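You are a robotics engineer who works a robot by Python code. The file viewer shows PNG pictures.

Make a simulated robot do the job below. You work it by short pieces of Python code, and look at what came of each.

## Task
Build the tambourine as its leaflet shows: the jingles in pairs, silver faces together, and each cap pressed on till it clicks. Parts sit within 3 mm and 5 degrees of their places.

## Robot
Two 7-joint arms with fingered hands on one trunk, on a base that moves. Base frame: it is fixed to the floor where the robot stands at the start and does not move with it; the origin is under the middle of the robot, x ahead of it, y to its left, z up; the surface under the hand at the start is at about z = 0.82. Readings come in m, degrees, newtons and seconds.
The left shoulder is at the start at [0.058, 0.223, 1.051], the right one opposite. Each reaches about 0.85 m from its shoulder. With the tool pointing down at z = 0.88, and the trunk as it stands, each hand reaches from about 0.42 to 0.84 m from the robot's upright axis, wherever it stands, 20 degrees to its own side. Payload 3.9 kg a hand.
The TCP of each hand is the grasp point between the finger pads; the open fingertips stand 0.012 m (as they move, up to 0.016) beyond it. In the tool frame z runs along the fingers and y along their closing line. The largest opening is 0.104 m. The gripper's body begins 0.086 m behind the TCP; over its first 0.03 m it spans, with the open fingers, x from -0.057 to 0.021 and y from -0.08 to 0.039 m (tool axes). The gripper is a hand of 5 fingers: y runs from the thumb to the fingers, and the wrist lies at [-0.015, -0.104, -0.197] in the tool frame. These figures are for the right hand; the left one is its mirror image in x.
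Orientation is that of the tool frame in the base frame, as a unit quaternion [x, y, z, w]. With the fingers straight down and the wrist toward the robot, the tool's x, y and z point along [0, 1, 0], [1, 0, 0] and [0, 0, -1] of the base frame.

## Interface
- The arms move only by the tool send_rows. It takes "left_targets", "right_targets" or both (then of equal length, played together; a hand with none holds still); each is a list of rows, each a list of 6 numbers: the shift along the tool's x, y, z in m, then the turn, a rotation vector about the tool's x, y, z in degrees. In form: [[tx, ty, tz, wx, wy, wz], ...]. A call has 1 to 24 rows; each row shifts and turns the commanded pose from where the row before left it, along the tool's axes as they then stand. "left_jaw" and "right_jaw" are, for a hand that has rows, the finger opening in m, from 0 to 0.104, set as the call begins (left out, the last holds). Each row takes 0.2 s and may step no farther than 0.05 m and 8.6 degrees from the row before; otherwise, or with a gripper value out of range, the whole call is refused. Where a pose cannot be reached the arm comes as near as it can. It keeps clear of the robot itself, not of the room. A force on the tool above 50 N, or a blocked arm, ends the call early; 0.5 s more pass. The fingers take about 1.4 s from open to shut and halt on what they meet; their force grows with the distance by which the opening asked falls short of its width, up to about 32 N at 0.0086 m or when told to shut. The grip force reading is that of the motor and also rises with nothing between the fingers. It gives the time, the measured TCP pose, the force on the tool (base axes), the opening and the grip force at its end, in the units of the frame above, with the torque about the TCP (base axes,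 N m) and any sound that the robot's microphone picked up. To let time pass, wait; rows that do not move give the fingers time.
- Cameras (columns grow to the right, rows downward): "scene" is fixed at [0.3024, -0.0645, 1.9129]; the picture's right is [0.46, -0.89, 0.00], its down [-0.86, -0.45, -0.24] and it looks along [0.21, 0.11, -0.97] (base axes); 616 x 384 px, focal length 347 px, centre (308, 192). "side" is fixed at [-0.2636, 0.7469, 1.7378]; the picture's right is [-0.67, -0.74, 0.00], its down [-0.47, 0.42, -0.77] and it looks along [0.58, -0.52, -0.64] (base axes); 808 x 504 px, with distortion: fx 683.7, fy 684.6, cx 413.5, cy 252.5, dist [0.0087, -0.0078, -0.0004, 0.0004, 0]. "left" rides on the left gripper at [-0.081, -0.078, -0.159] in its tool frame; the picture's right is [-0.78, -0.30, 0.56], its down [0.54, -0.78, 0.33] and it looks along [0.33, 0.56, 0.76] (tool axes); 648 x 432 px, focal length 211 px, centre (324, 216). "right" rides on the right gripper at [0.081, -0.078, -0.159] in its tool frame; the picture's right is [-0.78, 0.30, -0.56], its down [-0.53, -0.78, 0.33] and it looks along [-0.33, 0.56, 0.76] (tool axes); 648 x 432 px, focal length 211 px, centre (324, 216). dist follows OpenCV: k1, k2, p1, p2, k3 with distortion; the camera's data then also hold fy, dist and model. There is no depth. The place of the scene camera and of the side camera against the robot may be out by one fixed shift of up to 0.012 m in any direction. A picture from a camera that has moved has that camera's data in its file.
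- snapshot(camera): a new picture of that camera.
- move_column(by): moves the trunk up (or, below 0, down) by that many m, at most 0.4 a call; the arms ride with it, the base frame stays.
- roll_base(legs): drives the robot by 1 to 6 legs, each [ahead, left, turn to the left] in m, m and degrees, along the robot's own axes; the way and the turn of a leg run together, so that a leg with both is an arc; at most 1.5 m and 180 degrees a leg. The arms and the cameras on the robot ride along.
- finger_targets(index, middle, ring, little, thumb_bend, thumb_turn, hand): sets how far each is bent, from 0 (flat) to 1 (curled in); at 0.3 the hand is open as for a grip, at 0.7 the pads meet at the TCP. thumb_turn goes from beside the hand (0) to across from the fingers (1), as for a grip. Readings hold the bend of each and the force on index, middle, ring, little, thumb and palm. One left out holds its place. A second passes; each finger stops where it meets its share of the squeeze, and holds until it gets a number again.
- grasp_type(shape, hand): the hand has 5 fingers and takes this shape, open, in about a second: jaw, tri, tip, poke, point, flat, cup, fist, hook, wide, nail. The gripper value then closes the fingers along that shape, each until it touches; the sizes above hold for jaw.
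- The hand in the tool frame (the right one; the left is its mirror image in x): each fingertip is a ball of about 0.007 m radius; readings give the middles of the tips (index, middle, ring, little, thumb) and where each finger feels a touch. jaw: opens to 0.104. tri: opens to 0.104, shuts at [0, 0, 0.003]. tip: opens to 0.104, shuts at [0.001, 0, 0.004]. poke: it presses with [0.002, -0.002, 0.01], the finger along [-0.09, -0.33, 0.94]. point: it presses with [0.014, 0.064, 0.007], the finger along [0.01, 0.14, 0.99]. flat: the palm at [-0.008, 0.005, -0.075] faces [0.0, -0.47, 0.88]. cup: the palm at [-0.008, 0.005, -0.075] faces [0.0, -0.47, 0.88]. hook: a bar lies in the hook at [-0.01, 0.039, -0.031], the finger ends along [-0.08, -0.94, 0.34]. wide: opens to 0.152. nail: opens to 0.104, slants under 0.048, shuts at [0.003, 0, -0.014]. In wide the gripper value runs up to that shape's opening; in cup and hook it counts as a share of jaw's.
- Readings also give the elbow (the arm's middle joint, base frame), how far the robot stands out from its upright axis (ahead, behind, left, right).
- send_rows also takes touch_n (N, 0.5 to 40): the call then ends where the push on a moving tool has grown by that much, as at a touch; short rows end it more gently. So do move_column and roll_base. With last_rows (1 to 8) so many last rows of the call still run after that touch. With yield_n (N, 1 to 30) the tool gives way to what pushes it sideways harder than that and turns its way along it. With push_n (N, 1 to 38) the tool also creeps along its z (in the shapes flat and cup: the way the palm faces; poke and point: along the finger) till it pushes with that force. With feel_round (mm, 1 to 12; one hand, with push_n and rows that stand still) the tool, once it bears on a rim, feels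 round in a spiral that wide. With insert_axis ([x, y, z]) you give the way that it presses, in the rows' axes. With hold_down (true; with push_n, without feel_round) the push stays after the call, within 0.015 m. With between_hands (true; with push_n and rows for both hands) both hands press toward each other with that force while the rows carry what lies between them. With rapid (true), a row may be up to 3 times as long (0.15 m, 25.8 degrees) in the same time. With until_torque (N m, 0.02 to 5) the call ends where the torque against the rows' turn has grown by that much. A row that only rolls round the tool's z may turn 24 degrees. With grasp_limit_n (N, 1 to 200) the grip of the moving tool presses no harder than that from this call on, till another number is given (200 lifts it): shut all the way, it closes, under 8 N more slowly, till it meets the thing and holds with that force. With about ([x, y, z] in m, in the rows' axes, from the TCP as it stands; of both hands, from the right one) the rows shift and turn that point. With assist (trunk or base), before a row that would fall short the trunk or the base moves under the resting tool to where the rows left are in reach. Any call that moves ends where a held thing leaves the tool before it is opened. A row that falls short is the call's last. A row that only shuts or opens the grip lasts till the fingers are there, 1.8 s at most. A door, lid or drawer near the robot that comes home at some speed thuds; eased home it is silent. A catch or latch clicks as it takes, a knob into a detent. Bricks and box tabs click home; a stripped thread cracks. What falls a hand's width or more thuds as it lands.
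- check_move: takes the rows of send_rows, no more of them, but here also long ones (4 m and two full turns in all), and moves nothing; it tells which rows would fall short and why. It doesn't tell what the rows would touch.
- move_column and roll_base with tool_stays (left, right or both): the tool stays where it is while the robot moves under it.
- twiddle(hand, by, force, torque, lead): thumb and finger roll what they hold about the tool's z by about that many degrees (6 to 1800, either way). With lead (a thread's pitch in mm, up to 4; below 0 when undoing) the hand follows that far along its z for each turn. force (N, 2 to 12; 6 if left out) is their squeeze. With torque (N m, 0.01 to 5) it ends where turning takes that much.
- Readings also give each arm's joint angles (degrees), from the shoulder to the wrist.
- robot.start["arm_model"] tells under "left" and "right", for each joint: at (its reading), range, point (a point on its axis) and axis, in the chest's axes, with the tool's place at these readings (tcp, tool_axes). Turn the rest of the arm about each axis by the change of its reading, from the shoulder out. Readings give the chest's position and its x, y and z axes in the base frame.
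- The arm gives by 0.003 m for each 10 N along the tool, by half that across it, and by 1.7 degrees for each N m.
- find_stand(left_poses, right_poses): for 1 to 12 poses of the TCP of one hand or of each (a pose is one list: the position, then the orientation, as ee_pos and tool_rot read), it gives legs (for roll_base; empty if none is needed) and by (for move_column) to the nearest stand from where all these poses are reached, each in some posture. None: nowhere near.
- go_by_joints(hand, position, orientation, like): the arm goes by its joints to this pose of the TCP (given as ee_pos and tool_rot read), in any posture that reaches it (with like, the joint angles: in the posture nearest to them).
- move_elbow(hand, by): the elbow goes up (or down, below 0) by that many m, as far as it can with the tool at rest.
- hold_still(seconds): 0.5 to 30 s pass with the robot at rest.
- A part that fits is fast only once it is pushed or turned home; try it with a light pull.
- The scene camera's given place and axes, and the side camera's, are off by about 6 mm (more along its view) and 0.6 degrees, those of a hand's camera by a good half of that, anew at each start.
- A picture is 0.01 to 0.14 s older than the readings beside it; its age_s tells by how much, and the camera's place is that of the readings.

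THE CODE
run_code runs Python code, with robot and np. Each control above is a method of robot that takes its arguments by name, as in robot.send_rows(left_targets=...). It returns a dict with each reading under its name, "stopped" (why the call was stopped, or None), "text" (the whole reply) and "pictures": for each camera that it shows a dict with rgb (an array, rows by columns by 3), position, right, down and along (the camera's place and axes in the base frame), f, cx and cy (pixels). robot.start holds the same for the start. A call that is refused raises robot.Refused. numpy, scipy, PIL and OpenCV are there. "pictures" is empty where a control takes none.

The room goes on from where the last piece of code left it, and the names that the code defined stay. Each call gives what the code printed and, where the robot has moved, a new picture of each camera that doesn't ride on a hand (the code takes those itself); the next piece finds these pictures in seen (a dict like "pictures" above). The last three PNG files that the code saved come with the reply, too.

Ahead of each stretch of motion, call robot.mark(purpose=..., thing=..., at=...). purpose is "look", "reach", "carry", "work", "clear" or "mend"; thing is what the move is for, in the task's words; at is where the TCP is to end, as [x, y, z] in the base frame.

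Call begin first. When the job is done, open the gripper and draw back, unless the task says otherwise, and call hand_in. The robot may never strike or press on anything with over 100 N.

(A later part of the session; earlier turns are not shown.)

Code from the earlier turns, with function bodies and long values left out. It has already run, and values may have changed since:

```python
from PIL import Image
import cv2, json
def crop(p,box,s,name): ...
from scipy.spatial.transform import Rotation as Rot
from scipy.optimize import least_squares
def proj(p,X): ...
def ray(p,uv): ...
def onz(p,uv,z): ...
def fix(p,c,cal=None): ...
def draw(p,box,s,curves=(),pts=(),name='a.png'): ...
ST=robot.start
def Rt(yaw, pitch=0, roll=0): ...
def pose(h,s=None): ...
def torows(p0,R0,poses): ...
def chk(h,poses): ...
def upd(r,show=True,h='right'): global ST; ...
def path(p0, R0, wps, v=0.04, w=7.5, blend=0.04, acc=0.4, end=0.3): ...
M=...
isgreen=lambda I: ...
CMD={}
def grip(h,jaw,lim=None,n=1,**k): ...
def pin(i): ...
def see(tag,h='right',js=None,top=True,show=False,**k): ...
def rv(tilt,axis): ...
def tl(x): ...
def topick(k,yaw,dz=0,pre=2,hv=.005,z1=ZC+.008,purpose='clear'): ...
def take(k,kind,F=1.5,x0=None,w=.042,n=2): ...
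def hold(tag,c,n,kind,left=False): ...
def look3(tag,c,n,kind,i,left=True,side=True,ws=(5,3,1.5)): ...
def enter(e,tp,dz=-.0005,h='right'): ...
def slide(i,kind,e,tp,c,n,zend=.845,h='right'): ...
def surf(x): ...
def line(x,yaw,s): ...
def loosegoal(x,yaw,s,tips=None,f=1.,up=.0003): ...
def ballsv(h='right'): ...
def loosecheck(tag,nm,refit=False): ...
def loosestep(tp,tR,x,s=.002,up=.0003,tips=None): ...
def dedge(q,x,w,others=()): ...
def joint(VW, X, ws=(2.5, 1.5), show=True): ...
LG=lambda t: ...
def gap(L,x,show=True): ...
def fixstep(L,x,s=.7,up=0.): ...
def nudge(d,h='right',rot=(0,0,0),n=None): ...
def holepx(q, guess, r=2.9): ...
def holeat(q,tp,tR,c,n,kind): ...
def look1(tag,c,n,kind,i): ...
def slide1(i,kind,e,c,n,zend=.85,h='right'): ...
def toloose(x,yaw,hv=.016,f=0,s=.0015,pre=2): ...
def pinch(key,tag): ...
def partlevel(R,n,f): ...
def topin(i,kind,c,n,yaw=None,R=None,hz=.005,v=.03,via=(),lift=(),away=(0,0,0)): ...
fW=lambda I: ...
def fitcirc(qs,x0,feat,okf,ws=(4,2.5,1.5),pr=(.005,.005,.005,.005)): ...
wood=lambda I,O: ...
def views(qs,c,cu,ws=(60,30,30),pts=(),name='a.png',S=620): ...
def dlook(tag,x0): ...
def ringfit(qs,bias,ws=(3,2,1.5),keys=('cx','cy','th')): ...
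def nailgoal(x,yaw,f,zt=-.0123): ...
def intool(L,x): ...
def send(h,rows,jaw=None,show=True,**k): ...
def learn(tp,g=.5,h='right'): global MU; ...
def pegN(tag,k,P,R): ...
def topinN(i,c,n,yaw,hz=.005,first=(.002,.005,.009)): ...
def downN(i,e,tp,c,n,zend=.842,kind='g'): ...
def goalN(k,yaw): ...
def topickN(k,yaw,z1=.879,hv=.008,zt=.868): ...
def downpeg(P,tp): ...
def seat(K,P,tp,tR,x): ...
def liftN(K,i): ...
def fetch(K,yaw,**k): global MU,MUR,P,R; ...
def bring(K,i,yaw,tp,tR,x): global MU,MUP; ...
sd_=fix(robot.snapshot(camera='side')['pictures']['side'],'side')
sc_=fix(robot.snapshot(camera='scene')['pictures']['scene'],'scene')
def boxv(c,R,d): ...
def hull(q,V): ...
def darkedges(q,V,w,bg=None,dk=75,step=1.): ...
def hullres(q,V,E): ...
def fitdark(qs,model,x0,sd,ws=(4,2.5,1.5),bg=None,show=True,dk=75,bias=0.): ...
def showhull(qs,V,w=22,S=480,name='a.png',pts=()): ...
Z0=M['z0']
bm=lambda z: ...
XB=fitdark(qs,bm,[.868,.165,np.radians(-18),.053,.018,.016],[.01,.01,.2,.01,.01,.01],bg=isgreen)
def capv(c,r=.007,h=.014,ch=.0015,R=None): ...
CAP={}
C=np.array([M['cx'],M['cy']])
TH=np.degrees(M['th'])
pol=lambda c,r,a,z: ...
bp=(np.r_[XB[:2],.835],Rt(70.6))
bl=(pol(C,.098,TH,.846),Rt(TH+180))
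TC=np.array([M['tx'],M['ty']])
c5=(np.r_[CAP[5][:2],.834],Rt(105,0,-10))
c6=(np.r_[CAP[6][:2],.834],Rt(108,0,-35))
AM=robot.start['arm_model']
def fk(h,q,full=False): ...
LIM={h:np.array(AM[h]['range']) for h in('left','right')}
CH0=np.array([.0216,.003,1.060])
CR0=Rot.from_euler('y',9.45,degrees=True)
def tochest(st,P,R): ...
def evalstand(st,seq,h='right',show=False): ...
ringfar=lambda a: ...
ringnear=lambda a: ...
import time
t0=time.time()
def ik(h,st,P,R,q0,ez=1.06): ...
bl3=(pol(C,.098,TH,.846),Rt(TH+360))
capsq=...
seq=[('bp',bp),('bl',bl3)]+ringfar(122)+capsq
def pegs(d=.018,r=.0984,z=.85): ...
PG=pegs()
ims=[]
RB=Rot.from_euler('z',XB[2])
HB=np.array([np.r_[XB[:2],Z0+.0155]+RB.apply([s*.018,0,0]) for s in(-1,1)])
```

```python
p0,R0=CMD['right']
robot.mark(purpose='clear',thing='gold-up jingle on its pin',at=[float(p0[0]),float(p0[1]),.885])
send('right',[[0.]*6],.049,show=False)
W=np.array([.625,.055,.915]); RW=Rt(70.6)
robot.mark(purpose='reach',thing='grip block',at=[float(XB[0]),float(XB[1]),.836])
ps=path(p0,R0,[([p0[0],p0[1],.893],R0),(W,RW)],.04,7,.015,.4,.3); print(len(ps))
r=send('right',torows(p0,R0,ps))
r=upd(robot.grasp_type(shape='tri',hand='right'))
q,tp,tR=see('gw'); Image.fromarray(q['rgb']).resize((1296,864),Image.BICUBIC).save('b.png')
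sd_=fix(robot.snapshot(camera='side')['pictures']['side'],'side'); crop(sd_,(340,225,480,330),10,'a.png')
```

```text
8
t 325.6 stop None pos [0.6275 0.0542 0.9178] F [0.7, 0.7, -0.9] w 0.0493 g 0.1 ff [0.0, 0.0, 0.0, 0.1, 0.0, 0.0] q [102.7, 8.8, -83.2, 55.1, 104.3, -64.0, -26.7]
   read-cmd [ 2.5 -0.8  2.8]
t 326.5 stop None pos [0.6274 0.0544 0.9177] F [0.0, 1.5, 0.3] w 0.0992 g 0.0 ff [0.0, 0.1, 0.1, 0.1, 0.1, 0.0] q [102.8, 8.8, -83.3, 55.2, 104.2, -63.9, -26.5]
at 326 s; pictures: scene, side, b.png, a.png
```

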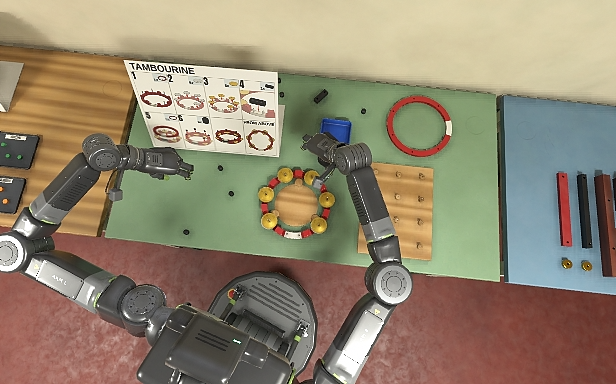

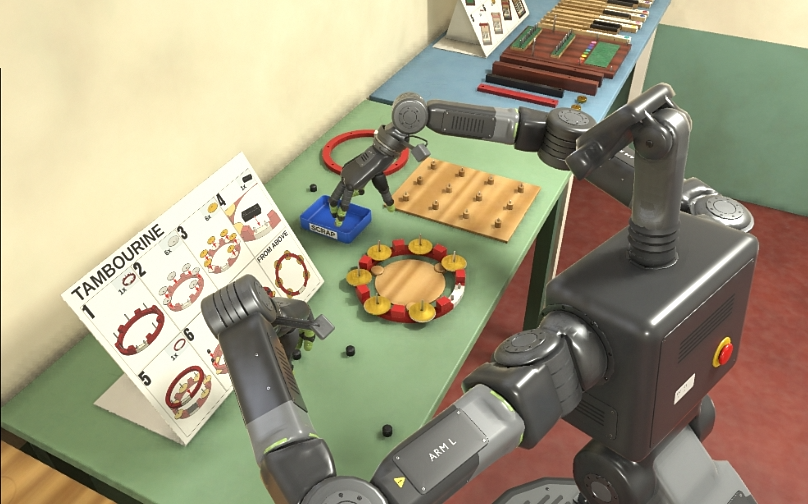

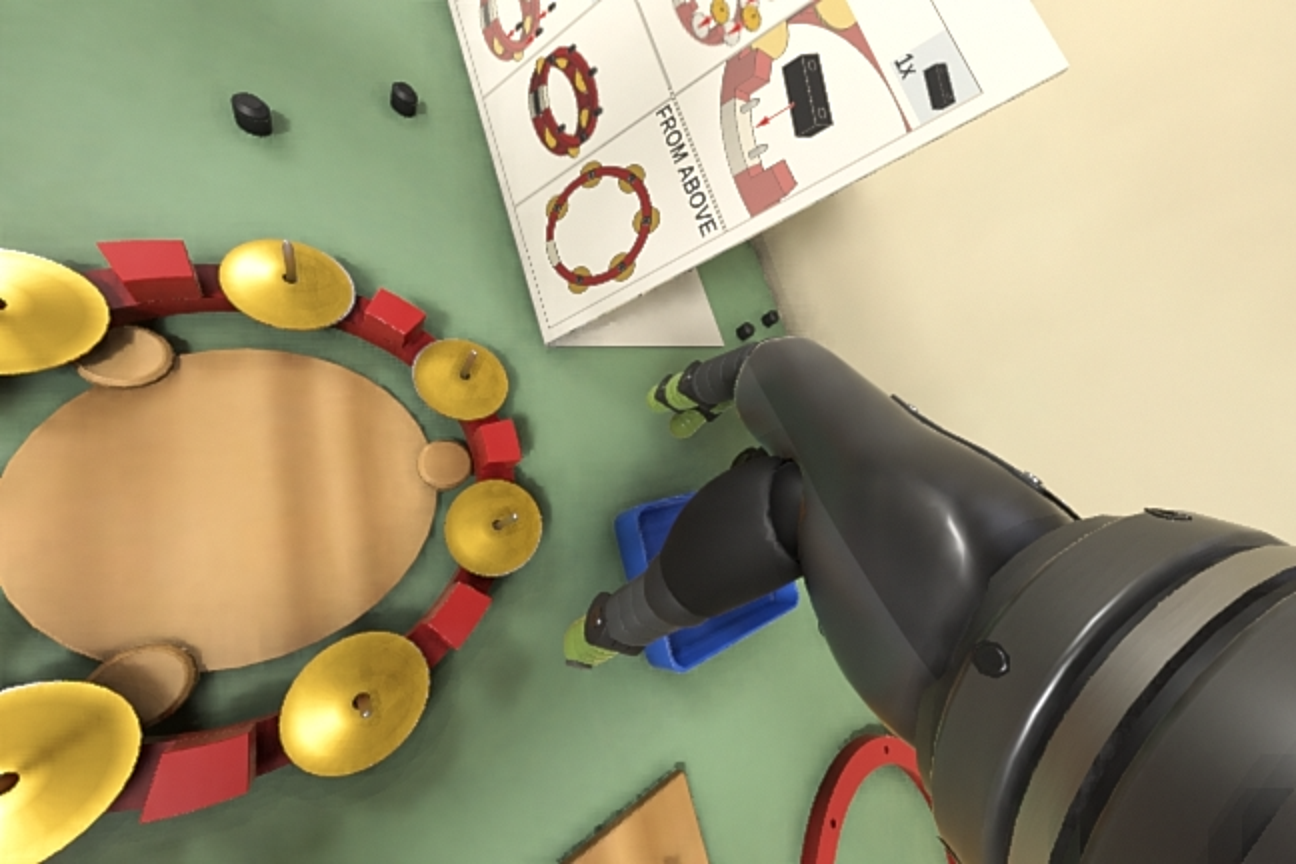

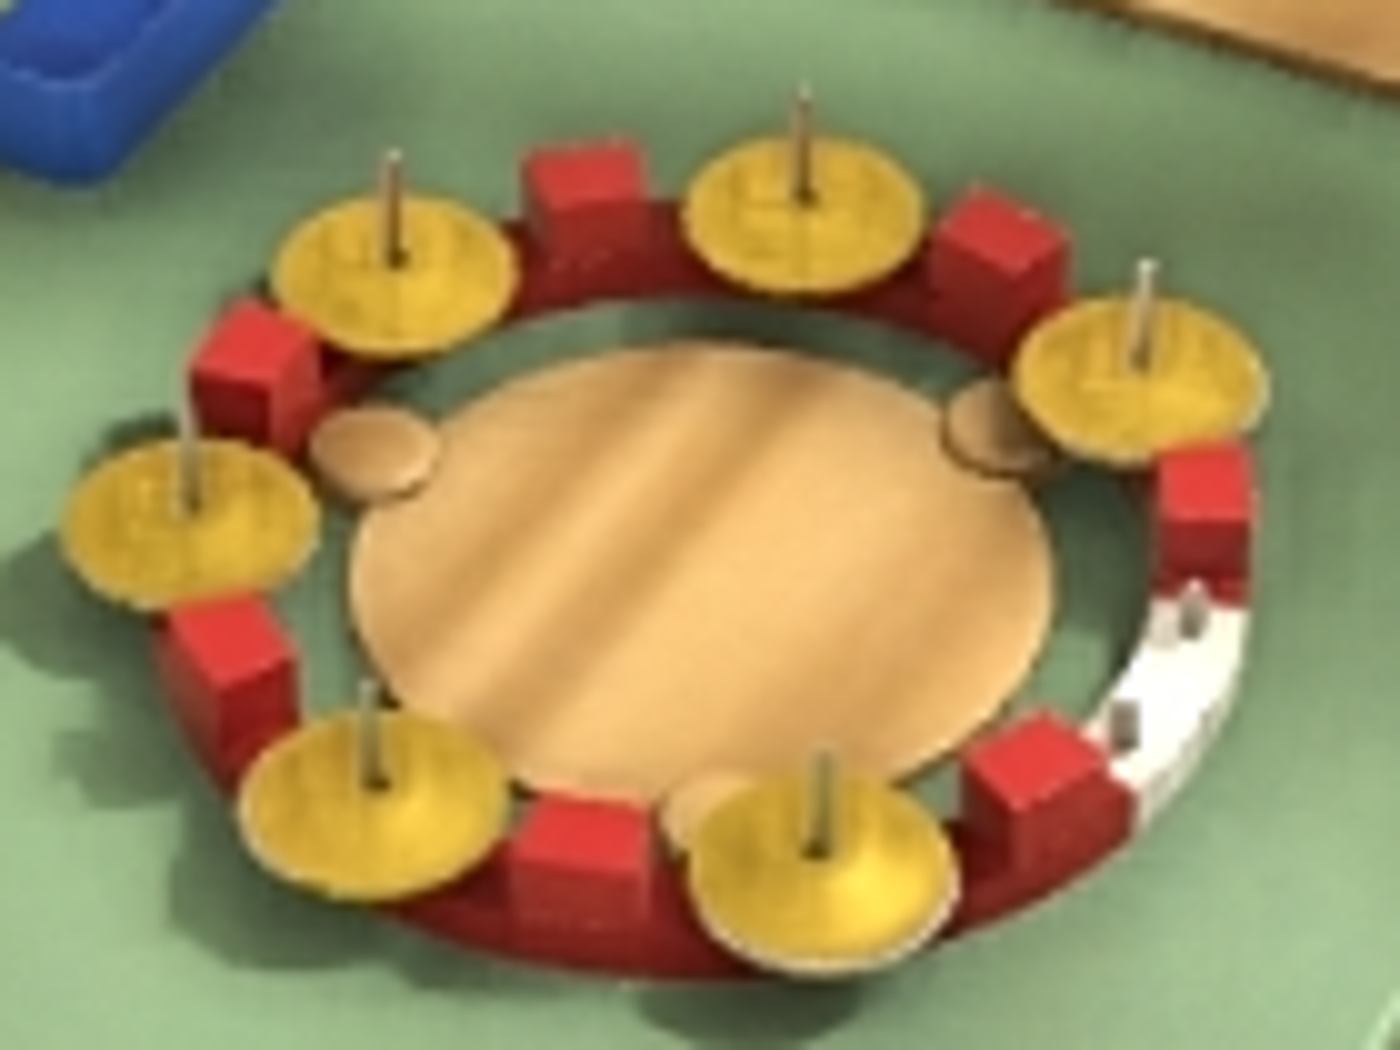

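```python
print(evalstand((.2,-.205,55),[('w',(pose('right')[0],pose('right')[1]))],show=True))
th=np.radians(55); d=np.array([.2033,-.2031]); al=np.array([[np.cos(th/2),np.sin(th/2)],[-np.sin(th/2),np.cos(th/2)]])@d/(np.sin(th/2)/(th/2)); print(al)
robot.mark(purpose='reach',thing='grip block',at=[float(XB[0]),float(XB[1]),.836])
r=upd(robot.roll_base(legs=[[float(al[0]),float(al[1]),55.]],tool_stays='right'))
print(r['text'])
```

```text
w [101.  64. -79. 129.  70. -75.  51.] err 0.0 margin 15 wrist(chest) [ 0.33 -0.25  0.11] elbow [ 0.74 -0.32  1.06]
(np.float64(15.34691744531878), [('w', 15, 1)])
[ 0.09   -0.2848]
t 335.1 stop None pos [0.6185 0.0764 0.9174] F [0.4, -0.2, 0.6] w 0.101 g 0.0 ff [0.0, 0.1, 0.1, 0.0, 0.0, 0.0] q [113.9, 63.7, -93.3, 129.3, 71.5, -70.3, 54.4]
clock: 335.1
left_ee_pos: [0.0828, 0.3325, 0.9431]
left_tool_rot: [0.695, 0.719, -0.001, -0.001]
left_ft_force: [-0.6, -0.2, -0.1]
left_ft_torque: [-0.03, -0.02, -0.01]
left_gripper_width: 0.044
left_grasp_force: 0.0
left_shape: tri
left_bend: [0.53, 0.54, 0.95, 0.96, 0.53, 1.0]
left_finger forces: [0.1, 0.1, 0.0, 0.0, 0.0, 0.1]
left_fingertips: [[-0.0078, 0.0289, 0.0042], [0.0088, 0.0294, 0.0037], [0.0251, -0.0063, -0.0552], [0.0359, -0.0076, -0.062], [-0.0003, -0.0306, 0.0027]]
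left_joint angles: [69.1, 96.5, -45.7, 111.4, 121.0, -72.8, -39.2]
left_elbow: [-0.2361, 0.1375, 1.0773]
right_ee_pos: [0.6185, 0.0764, 0.9174]
right_tool_rot: [0.149, 0.989, 0.002, 0.001]
right_ft_force: [0.4, -0.2, 0.6]
right_ft_torque: [-0.01, -0.04, -0.03]
right_gripper_width: 0.101
right_grasp_force: 0.0
right_shape: tri
right_bend: [0.31, 0.31, 0.95, 0.96, 0.3, 0.97]
right_finger forces: [0.0, 0.1, 0.1, 0.0, 0.0, 0.0]
right_fingertips: [[0.0083, 0.0581, 0.0025], [-0.0092, 0.0585, 0.0035], [-0.0251, -0.0071, -0.0558], [-0.0364, -0.008, -0.0624], [-0.0002, -0.06, 0.0023]]
right_joint angles: [113.9, 63.7, -93.3, 129.3, 71.5, -70.3, 54.4]
right_elbow: [0.75, -0.293, 1.0931]
trunk travel left (down, up): [-0.177, 0.214]
robot x, y, heading: [0.206, -0.199, 57.2]
stands out: [0.533, 0.423, 0.614, 0.571]
chest position: [0.2151, -0.1832, 1.0596]
chest axes: [[0.5342, 0.8293, -0.1641], [-0.8408, 0.5414, -0.001], [0.088, 0.1385, 0.9864]]
at 335 s; pictures: scene, side
```

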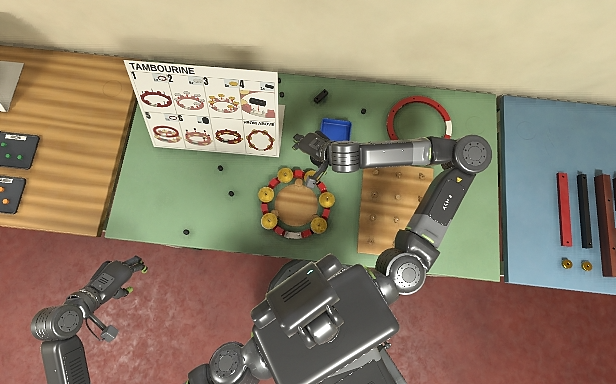

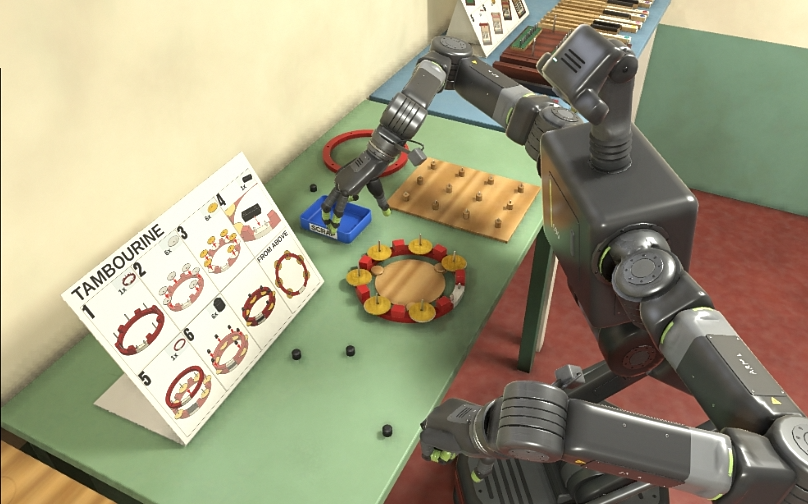

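```python
STAND=tuple(ST['robot x, y, heading']); CMD['right']=pose('right'); CMD['left']=pose('left')
q,tp,tR=see('w2',show=True); print('vis-read',(tp-pose('right')[0])*1000,(pose('right')[1].inv()*tR).as_rotvec(degrees=True))
ql,tl_,tRl=see('w2l','left',show=True); print('left vis-read',(tl_-pose('left')[0])*1000)
Image.fromarray(np.hstack([q['rgb'],ql['rgb']])).resize((1944,648),Image.BICUBIC).save('a.png')
p0,R0=CMD['right']; PB=np.r_[XB[:2],.8356]-Rt(70.6).apply([-.0005,.00135,0])
print(chk('right',[(PB+[0,0,.05],Rt(70.6)),(PB,Rt(70.6)),(PB+[0,0,.06],Rt(70.6)),(np.array([.62,.06,.9]),Rt(130)),(pol(C,.098,TH,.88),Rt(TH+360)),bl3]))
evalstand(STAND,seq,show=True)
# wall line
sc_=fix(robot.snapshot(camera='scene')['pictures']['scene'],'scene'); U=np.array([np.cos(np.radians(21.3)),np.sin(np.radians(21.3))]); Vv=np.array([-U[1],U[0]])
for px in ((282,73.6),(340,78.6),(400,83.7),(460,90.2)): X=onz(sc_,np.array(px,float),Z0); print(np.round(X,3),X[:2]@U,X[:2]@Vv)
```

```text
locate n 87 rms 0.26 {'ring': 67, 'top': 20} cam shift [ 1.1 -0.5  0.7] turn [-0.24  0.1   0.06]
vis-read [ 1.7412 -1.4032 -0.3013] [ 0.2793 -0.105  -0.0724]
locate n 35 rms 0.22 {'ring': 35} cam shift [ 1.2 -0.9  0.4] turn [-0.12  0.07  0.09]
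left vis-read [ 0.7724 -0.5453 -0.0031]
every row is in reach
right fingertips at the last pose, as now bent (base frame): [[0.349, -0.011, 0.842], [0.342, 0.005, 0.842], [0.396, 0.045, 0.901], [0.393, 0.056, 0.907], [0.455, 0.042, 0.844]]
bp [ 97.  54. -90.  72.  86. -51.   6.] err 0.0 margin 57 wrist(chest) [ 0.54 -0.4   0.06] elbow [ 0.75 -0.23  1.05]
bl [ 98.  35. -91. 120. 122. -72. -66.] err 0.0 margin 24 wrist(chest) [ 0.36 -0.09  0.04] elbow [ 0.72 -0.13  1.05]
rp [ 77.  83. -69.  75. 124. -79. -77.] err 0.0 margin 36 wrist(chest) [ 0.39 -0.61  0.04] elbow [ 0.72 -0.4   1.04]
rl [108.  39. -99. 127.  59. -97. 112.] err 0.0 margin 17 wrist(chest) [ 0.33 -0.11  0.05] elbow [ 0.73 -0.15  1.09]
c4 [ 89.  76. -81.  80. 108. -57. -35.] err 0.0 margin 56 wrist(chest) [ 0.44 -0.53  0.04] elbow [ 0.74 -0.36  1.04]
p2 [ 94.  75. -80. 130. 116. -65. -43.] err 0.0 margin 14 wrist(chest) [ 0.32 -0.3   0.06] elbow [ 0.74 -0.35  1.05]
c5 [ 96.  30. -86.  45. 102. -54. -41.] err 0.0 margin 43 wrist(chest) [ 0.62 -0.31  0.07] elbow [ 0.7  -0.1   1.04]
p3 [ 97.  71. -84. 131.  84. -56.  -4.] err 0.0 margin 13 wrist(chest) [ 0.33 -0.27  0.06] elbow [ 0.74 -0.33  1.05]
c6 [ 95.  29. -91.  49.  81. -36. -39.] err 0.0 margin 47 wrist(chest) [ 0.62 -0.28  0.05] elbow [ 0.7  -0.1   1.03]
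p4 [101.  45. -94. 135.  40. -78.  34.] err 0.0 margin 9 wrist(chest) [ 0.3  -0.14  0.03] elbow [ 0.74 -0.18  1.06]
[0.884 0.324 0.824] 0.9412623557336025 -0.018891502243094917
[0.962 0.134 0.824] 0.9445954297020023 -0.2244389856758434
[ 1.042 -0.062  0.824] 0.9483072558034029 -0.4358358316560197
[ 1.117 -0.258  0.824] 0.9465304988364013 -0.6460530897947794
at 335 s; pictures: scene, side, a.png
```

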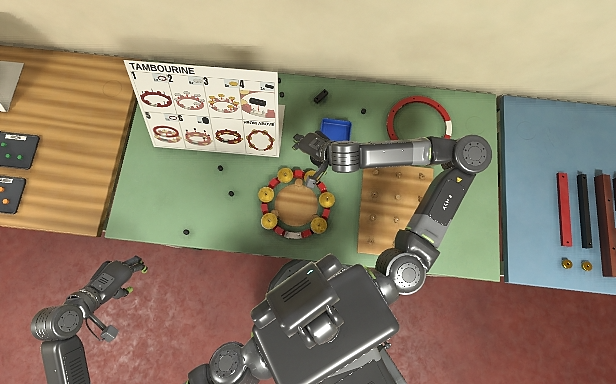

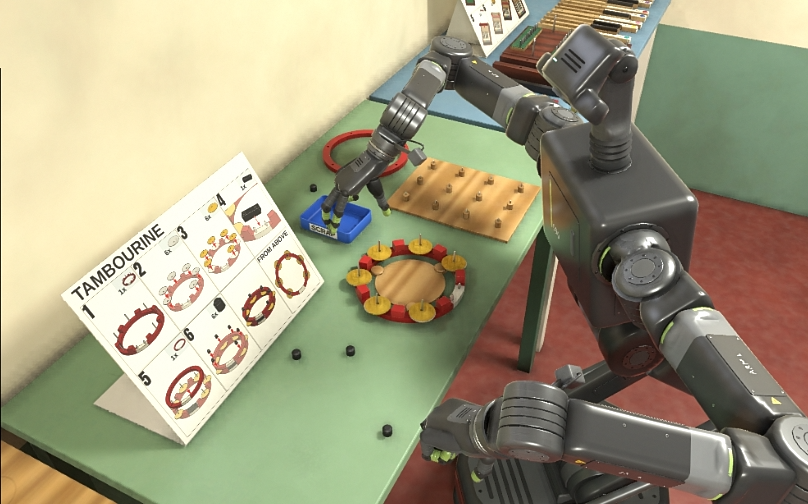

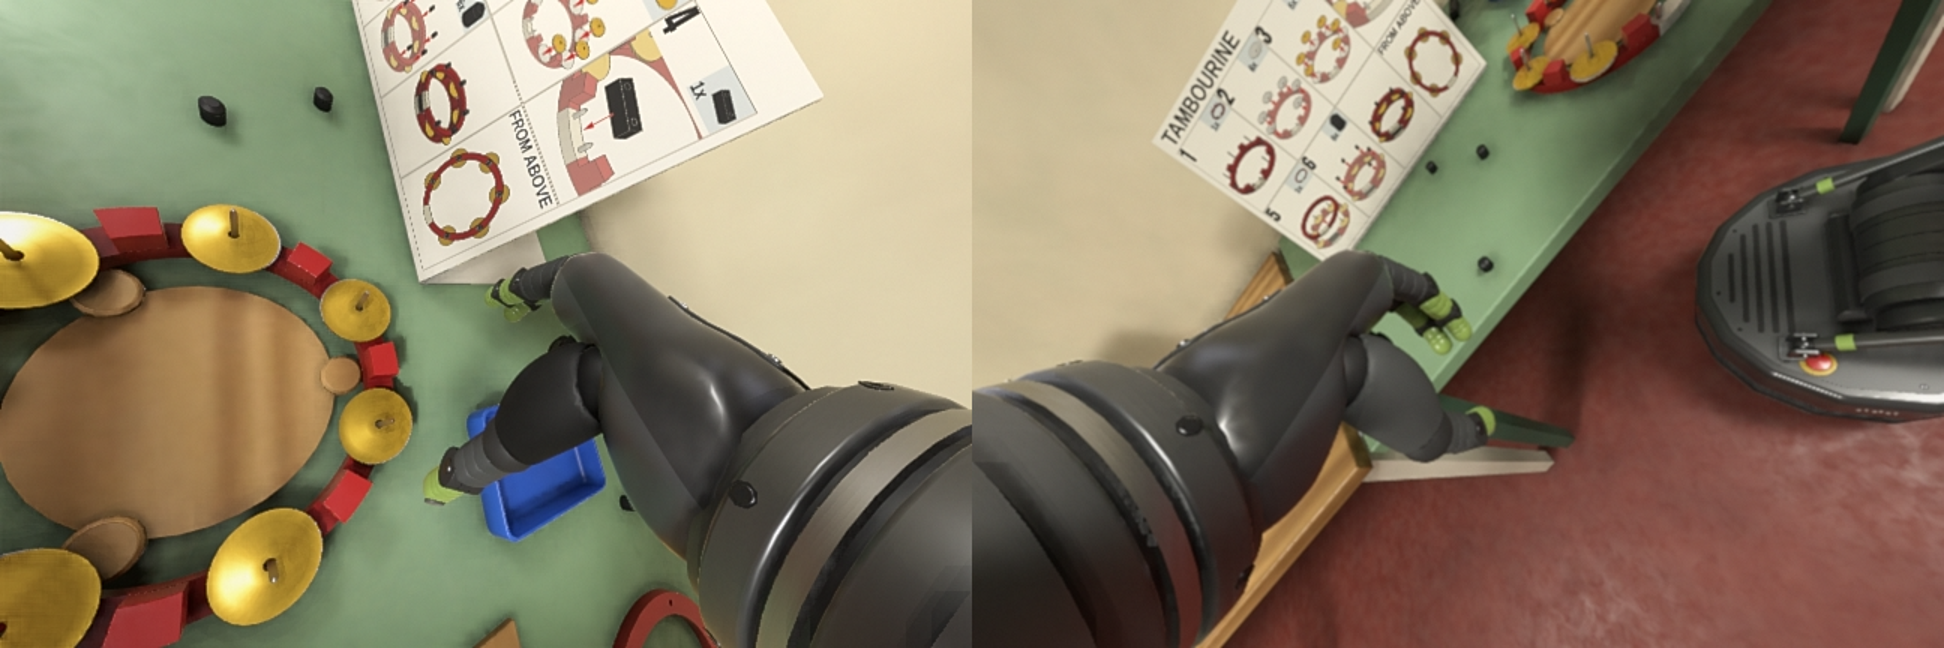

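```python
MU=np.array([.0012,-.001,-.0003]); RBk=Rt(70.6,1.5); BOFF=np.array([-.0005,.00135]); PB=np.r_[XB[:2],.8356]-RBk.apply([*BOFF,0])*[1,1,0]
robot.mark(purpose='reach',thing='grip block',at=[float(v) for v in PB])
ps=path(p0,R0,[(np.r_[PB[:2]-MU[:2],.885],RBk),(PB-MU+[0,0,.008],RBk)],.04,7,.022,.4,.18); print(len(ps))
r=send('right',torows(p0,R0,ps),.042)
def seeB(tag,x0,top=True):
    q,tp,tR=see(tag,top=top,show=True); sc=fix(robot.snapshot(camera='scene')['pictures']['scene'],'scene')
    x=fitdark([q],bm,x0,[.005,.005,.1,.001,.001,.001],ws=(6,4,2.5,1.5),bg=isgreen); c=tR.inv().apply(np.r_[x[:2],Z0]-tp)
    print('block bottom in tool',np.round(c*1000,1),'yaw',np.degrees(x[2]),'vis-cmd',np.round((tp-CMD['right'][0])*1000,1),'vis-read',np.round((tp-pose('right')[0])*1000,1),np.array(ST['right_fingertips'])[[0,1,4]]*1000)
    showhull([q],bm(x),w=60,S=900); Image.fromarray(q['rgb']).resize((1296,864),Image.BICUBIC).save('b.png'); return q,tp,tR,x
q,tp,tR,x=seeB('Bk1',XB)
```

```text
11
t 337.6 stop None pos [0.8628 0.1592 0.8431] F [0.0, 0.2, 0.1] w 0.0403 g 0.0 ff [0.0, 0.0, 0.0, 0.1, 0.1, 0.0] q [99.9, 54.7, -94.2, 73.9, 86.8, -48.4, 7.3]
   read-cmd [-0.4 -1.4 -0.8]
numpy/_core/_methods.py:222: RuntimeWarning: Degrees of freedom <= 0 for slice
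  ret = _var(a, axis=axis, dtype=dtype, out=out, ddof=ddof,
numpy/_core/_methods.py:180: RuntimeWarning: invalid value encountered in divide
  arrmean = um.true_divide(arrmean, div, out=arrmean,
numpy/_core/_methods.py:214: RuntimeWarning: invalid value encountered in scalar divide
  ret = ret.dtype.type(ret / rcount)
locate n 0 rms nan {} cam shift [0. 0. 0.] turn [0. 0. 0.]
fit [ 0.8645  0.1635 -0.6713  0.0487  0.0166  0.0154] [52] rms 0.67 sd [ 0.4  0.3 19.6  0.5  0.8  1. ]
block bottom in tool [ 2.3  3.7 19.4] yaw -38.46019351295988 vis-cmd [ 2.1 -1.8 -0.2] vis-read [ 2.5 -0.4  0.6] [[  9.6  27.8   4.4]
 [ -9.2  27.7   3.9]
 [  1.1 -29.1   3.5]]
at 338 s; pictures: scene, side, a.png, b.png
```

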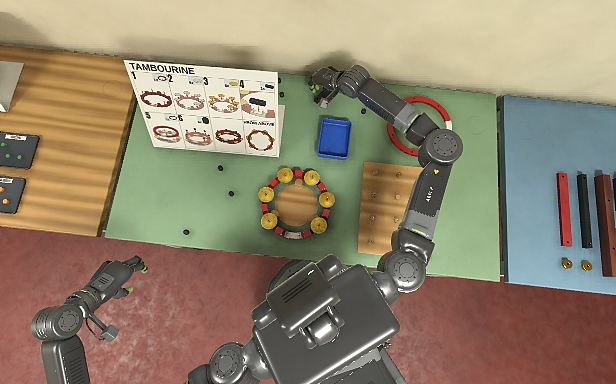

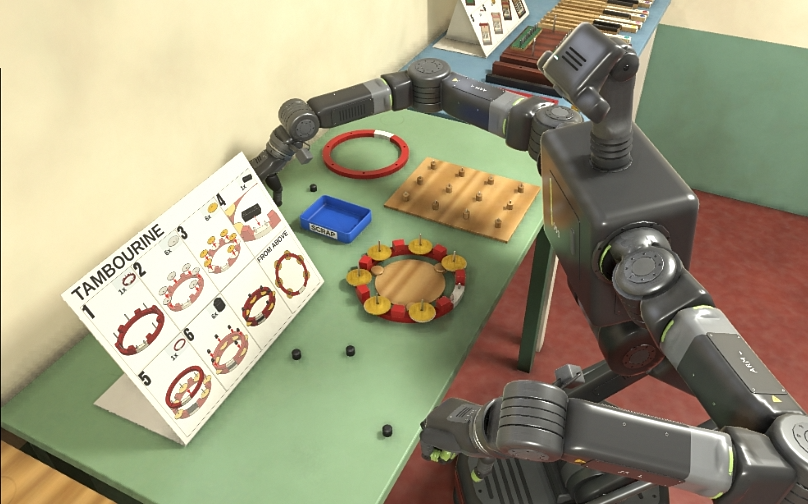

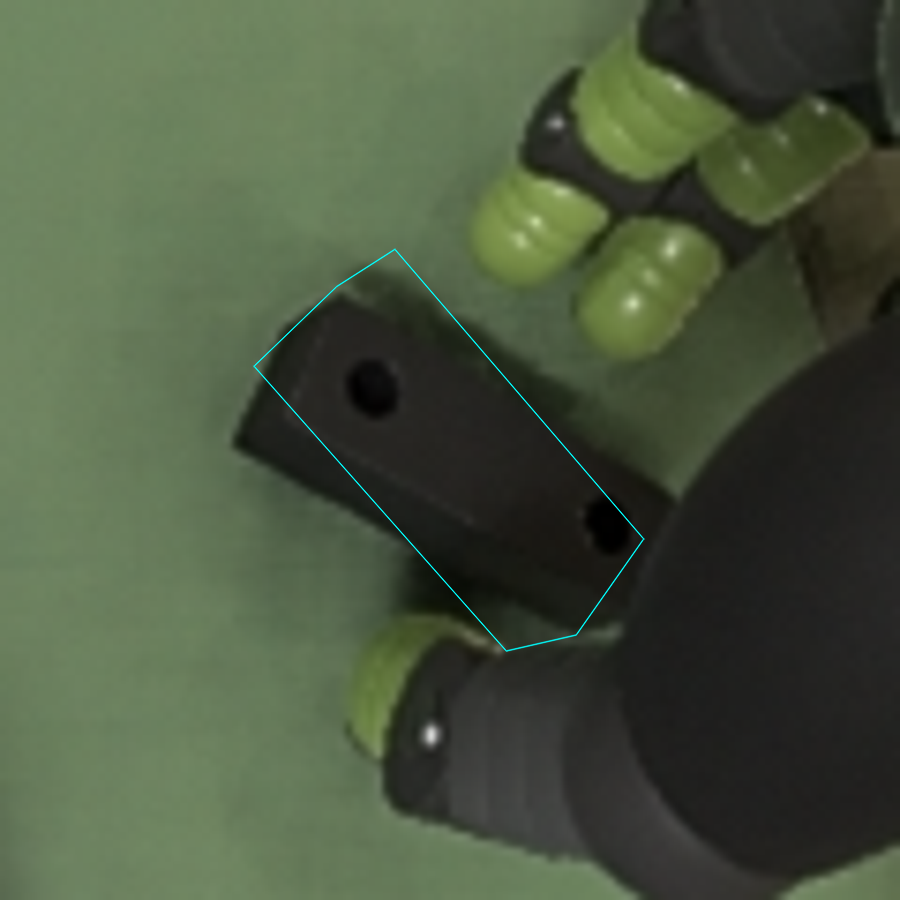

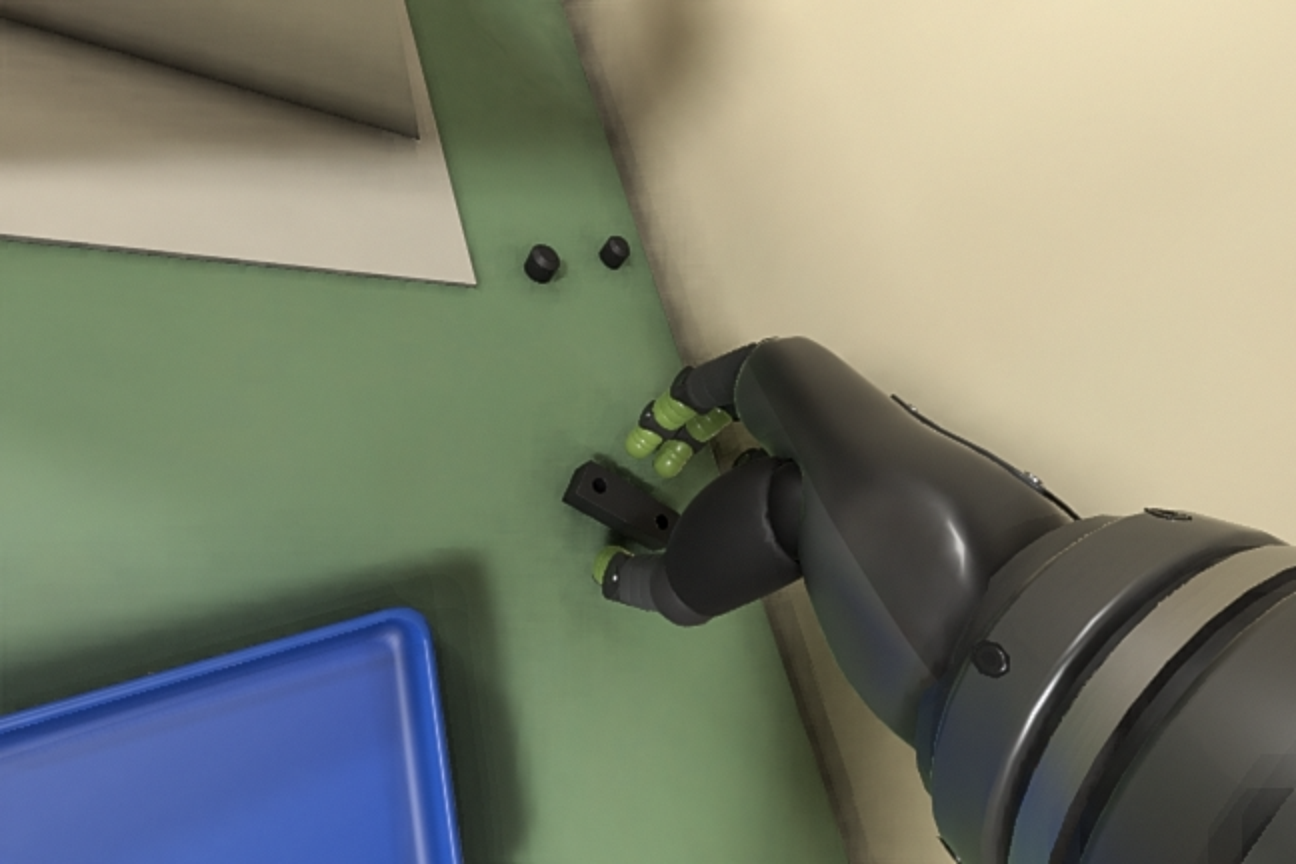

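```python
def blob(q,u,r=5.,it=4,sign=-1):
    g=q['rgb'].astype(float).sum(2)/3; u=np.array(u,float); Y,X=np.mgrid[0:g.shape[0],0:g.shape[1]]+.5
    for _ in range(it):
        d=np.hypot(X-u[0],Y-u[1]); ring=g[(d>r)&(d<r+1.5)]; m=d<=r; bgv=np.median(ring); w=np.clip(sign*(g[m]-bgv),0,None); w=np.clip(w-.3*w.max(),0,.5*w.max())
        u=np.array([(X[m]*w).sum(),(Y[m]*w).sum()])/w.sum()
    return u,(w/w.max()).sum()
HS=[blob(q,u) for u in((299.5,242.5),(331,261))]; print(HS)
H3=np.array([onz(q,u,Z0+.016) for u,_ in HS]); print(H3,np.linalg.norm(H3[0]-H3[1]),H3.mean(0),np.degrees(np.arctan2(*(H3[1]-H3[0])[1::-1])), 'in tool',tR.inv().apply(H3-tp)*1000)
XB2=np.r_[H3.mean(0)[:2],np.arctan2(*(H3[1]-H3[0])[1::-1]),.054,.018,.016]
g=dict(q); g['rgb']=(255*(q['rgb']/255.)**.5).astype(np.uint8)
showhull([g],bm(XB2),w=45,S=900,pts=[H3,bm(XB2)])
X=onz(q,np.array([209,69.]),Z0+.002); print('strut end',X,X[:2]@U,X[:2]@Vv); X=onz(q,np.array([238,143.]),Z0); print('corner',X,X[:2]@U,X[:2]@Vv)
for px in((284,5),(339,165),(384,305),(420,425)): X=onz(q,np.array(px,float),Z0); print('edge',X[:2]@U,X[:2]@Vv)
for k in(5,6): z=fitdark([q],lambda z:capv([z[0],z[1],Z0],.0079,.014,.003),CAP[k][:2],[.01,.01],bg=isgreen)
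```

```text
[(array([299.5612, 243.1245]), np.float64(32.05555555555556)), (array([331.1602, 261.0934]), np.float64(33.39718309859155))]
[[0.8485 0.1665 0.8404]
 [0.8829 0.1556 0.8404]] 0.036033675987409516 [0.8657 0.161  0.8404] -17.49043350127452 in tool [[ 18.4154   1.6111   3.3561]
 [-17.6023   2.6806   3.4404]]
strut end [0.7414 0.3307 0.8264] 0.8108898658898511 0.0387935402934757
corner [0.7833 0.2583 0.8244] 0.8236499166464453 -0.0439350222946705
edge 0.9491773839592097 0.2326061651477694
edge 0.9506646838515849 -0.05947256178345372
edge 0.9465887260645849 -0.2389864712385321
edge 0.9403716372992964 -0.35364966372860973
fit [0.8112 0.2848] [55] rms 0.14 sd [0.1 0.2]
fit [0.8538 0.3207] [54] rms 0.14 sd [0.1 0.2]
at 338 s; pictures: a.png
```

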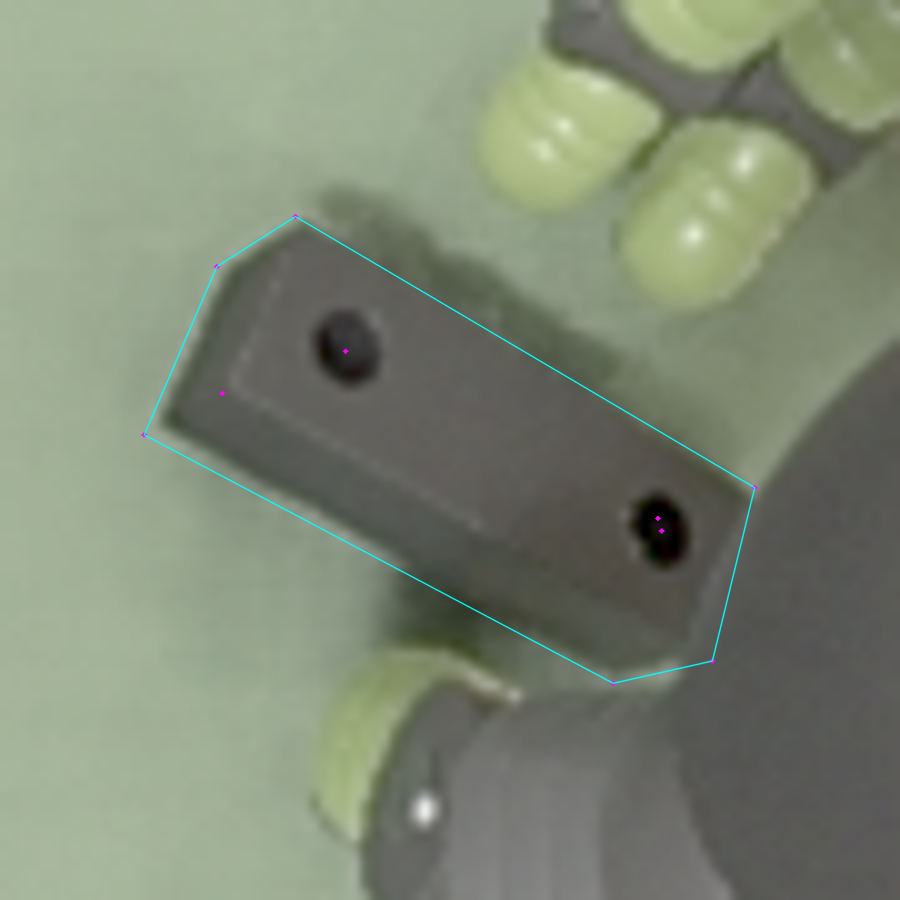

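```python
RBk=Rt(72.5,1.2); PB=np.r_[XB2[:2],.8354]-RBk.apply([*BOFF,0])*[1,1,0]; MU=tp-CMD['right'][0]
p0,R0=CMD['right']; ps=path(p0,R0,[(PB-MU,RBk)],.004,5,.01,.6,.45)
r=send('right',torows(p0,R0,ps),.028)
print(r['right_finger forces'])
if max(r['right_finger forces'])<1.5:
    r=grip('right',.0,12,n=1)
q,tp,tR=see('Bk2',top=False)
def holesB(q,tp,tR,guess):
    o=[]
    for g_ in guess:
        u,a=blob(q,proj(q,tp+tR.apply(g_))[0]); d=tR.inv().apply(ray(q,u)[0]); c0=tR.inv().apply(q['position']-tp); o.append(c0+d*(g_[2]-c0[2])/d[2])
    return np.array(o)
zt=tp[2]-Z0-.0155; HT=holesB(q,tp,tR,[np.array([s*.018,.0013,zt]) for s in(1,-1)]); print(HT*1000,tp)
g=dict(q); g['rgb']=(255*(q['rgb']/255.)**.5).astype(np.uint8); draw(g,(270,200,370,300),9,pts=[tp+tR.apply(HT)])
```

```text
t 338.8 stop None pos [0.8629 0.1612 0.8354] F [0.4, -0.5, -0.6] w 0.0292 g 0.0 ff [0.1, 0.0, 0.1, 0.0, 0.0, 0.0] q [98.7, 54.2, -93.6, 72.7, 88.2, -47.7, 4.2]
   read-cmd [ 0.3 -0.5 -0.2]
[0.1, 0.0, 0.1, 0.0, 0.0, 0.0]
t 340.4 stop None pos [0.8629 0.1611 0.8353] F [-0.1, -0.1, -0.3] w 0.0156 g 11.8 ff [5.3, 5.0, 0.0, 0.0, 10.3, 0.0] q [98.7, 54.2, -93.6, 72.7, 88.2, -47.7, 4.1]
   read-cmd [ 0.3 -0.6 -0.3]
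   tips [0.0089, 0.0142, 0.0036] [-0.0085, 0.0142, 0.005] [0.0004, -0.0143, 0.0019] [('right_touch', [[0.009, 0.0092, 0.0042], [-0.0086, 0.0085, 0.0029], None, None, [-0.0001, -0.009, 0.0028]])]
[[ 17.0119   0.8522  -4.5471]
 [-17.1366   1.11    -4.5471]] [0.8639 0.1615 0.8353]
at 340 s; pictures: scene, side, a.png
```

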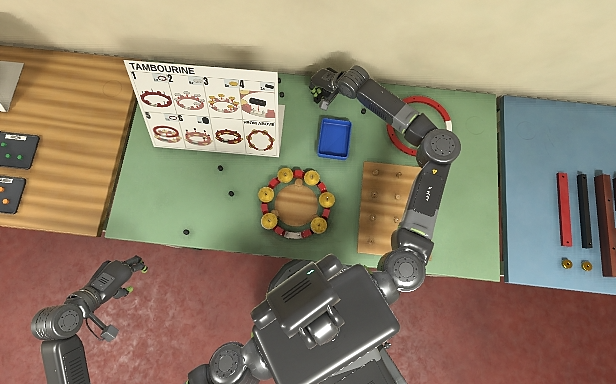

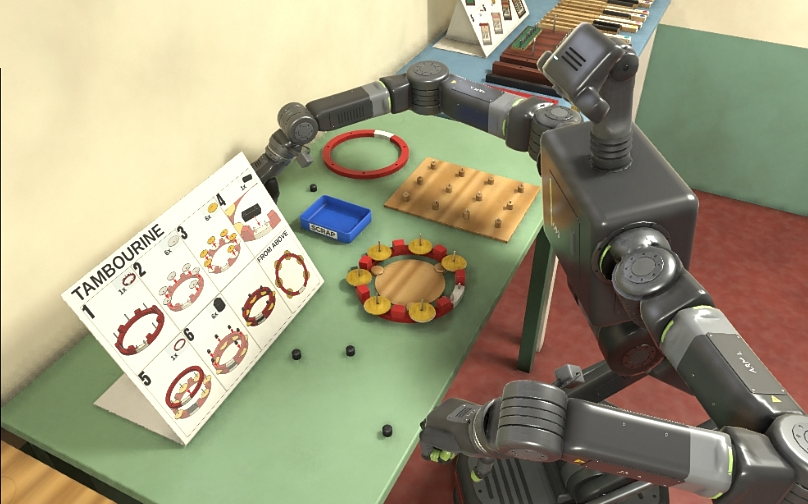

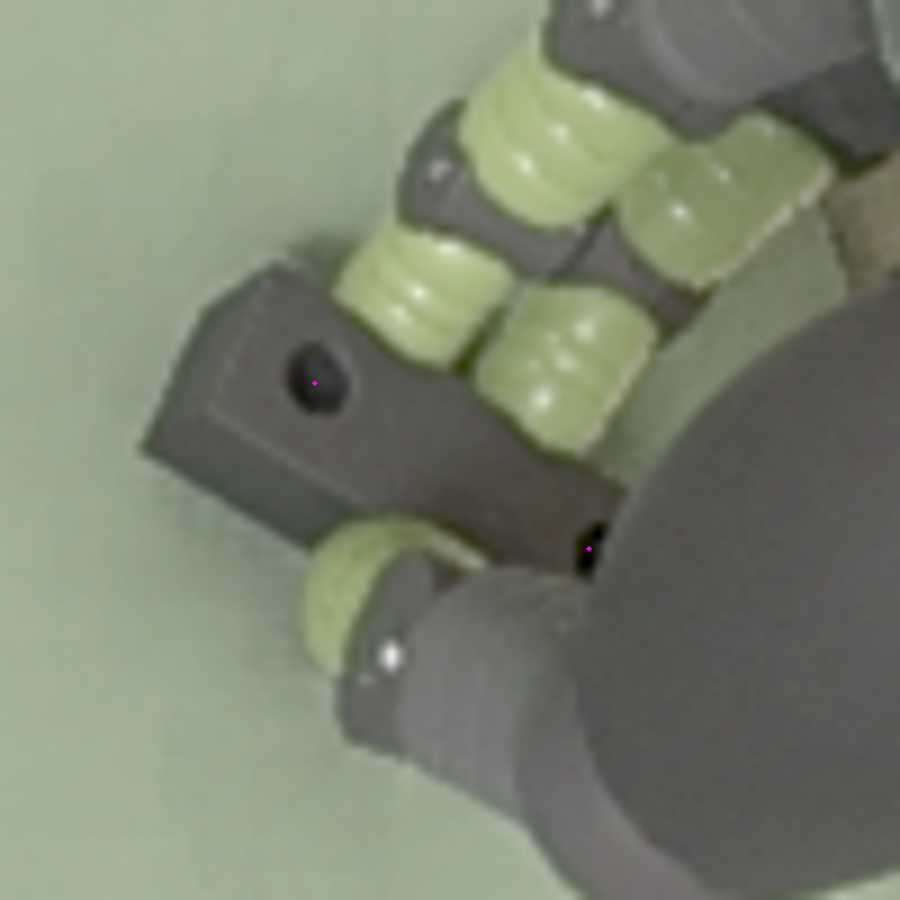

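```python
cB=np.array([-.001,.001,.011]); PG=pegs(.018,.0979,.849); pc=PG.mean(0); RL=Rt(TH+360,1.2)
MU=np.array([.001,-.0005,0]); hov=pc+[0,0,.004]-RL.apply(cB)-MU; p0,R0=CMD['right']
robot.mark(purpose='carry',thing='grip block onto its pegs',at=[float(hov[0]),float(hov[1]),.847])
ps=path(p0,R0,[(p0+[0,0,.06],R0),(np.r_[hov[:2],.897],RL),(hov,RL)],.04,8.2,.02,.3,.18); print(len(ps))
rows=torows(p0,R0,ps); print(max(np.linalg.norm(w[3:]) for w in rows)); print(chk('right',ps[::2]+[ps[-1]]).split('\n')[0])
nb=-(-len(rows)//24); m=-(-len(rows)//nb); print(nb,m)
```

```text
22
7.978165368374515
every row is in reach
1 22
at 340 s; pictures: scene, side
```

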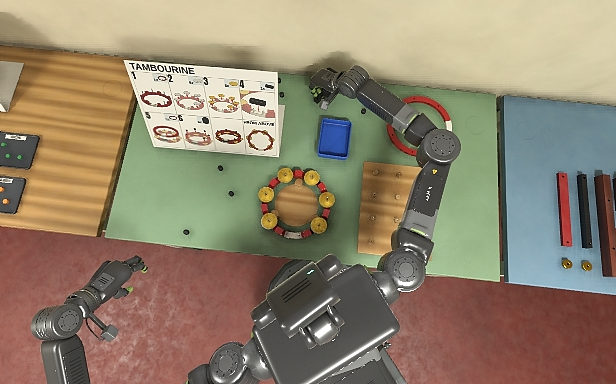

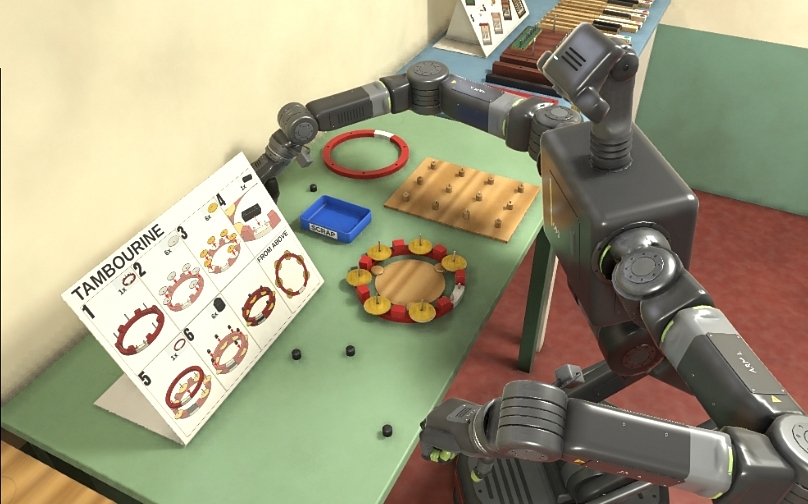

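```python
r=send('right',rows)
RBT=Rt(0,1.2).inv()*Rot.from_euler('z',90,degrees=True)   # block axes in the tool
def lookB(tag):
    global sd_
    q,tp,tR=see(tag,top=False,show=True); sd_=fix(robot.snapshot(camera='side')['pictures']['side'],'side')
    u,a=blob(q,proj(q,tp+tR.apply([.017,.00085,-.0045]))[0]); d=tR.inv().apply(ray(q,u)[0]); c0=tR.inv().apply(q['position']-tp); h1=c0+d*(-.0045-c0[2])/d[2]
    cc=tp+tR.apply(cB); Rb=tR*RBT; V=boxv(cc+Rb.apply([0,0,.0078]),Rb,[.052,.016,.0155]); Hb=np.array([cc+Rb.apply([s*.018,0,0]) for s in(1,-1)])
    if np.linalg.norm(Hb[0]-PG[0])>np.linalg.norm(Hb[0]-PG[1]): Hb=Hb[::-1]
    print('hole in tool',np.round(h1*1000,1),'holes-pegs',np.round((Hb-PG)*1000,1).tolist(),'vis-cmd',np.round((tp-CMD['right'][0])*1000,1),'rot',np.round((tR*RL.inv()).as_rotvec(degrees=True),1))
    cu=[np.array([p,[p[0],p[1],.836]]) for p in PG]; ims=[]
    for z,w in((q,55),(sd_,24)):
        z=dict(z); z['rgb']=(255*(z['rgb']/255.)**.65).astype(np.uint8); m=proj(z,cc)[0].astype(int); box=(m[0]-w,m[1]-w,m[0]+w,m[1]+w); s=450/w
        im=draw(z,box,s,cu,[Hb],name=None); cv2.polylines(im,[np.round(((hull(z,V)-box[:2])*s-.5)*16).astype(np.int32)],True,(255,255,0),1,cv2.LINE_AA,4); ims.append(cv2.resize(im,(900,900)))
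    Image.fromarray(np.hstack(ims)).save('a.png'); return q,tp,tR,Hb
q,tp,tR,Hb=lookB('Bk3'); Image.fromarray(q['rgb']).resize((1296,864),Image.BICUBIC).save('b.png')
```

```text
t 345.2 stop None pos [0.3976 0.0172 0.8647] F [-0.5, -0.6, -0.8] w 0.0157 g 12.0 ff [5.1, 5.7, 0.0, 0.0, 10.7, 0.1] q [95.9, 34.9, -84.9, 119.9, 122.9, -75.6, -63.7]
   read-cmd [-2.1 -2.7  0.7]
locate n 19 rms 0.18 {'ring': 19} cam shift [-0.8 -1.1 -0.3] turn [-0.12  0.04  0.05]
hole in tool [17.2 -4.6 -4.5] holes-pegs [[-0.5, -0.9, 5.5], [-0.7, -1.0, 5.4]] vis-cmd [ 0.4 -1.4  1.5] rot [-0.2  0.2  0.2]
at 345 s; pictures: scene, side, a.png, b.png
```

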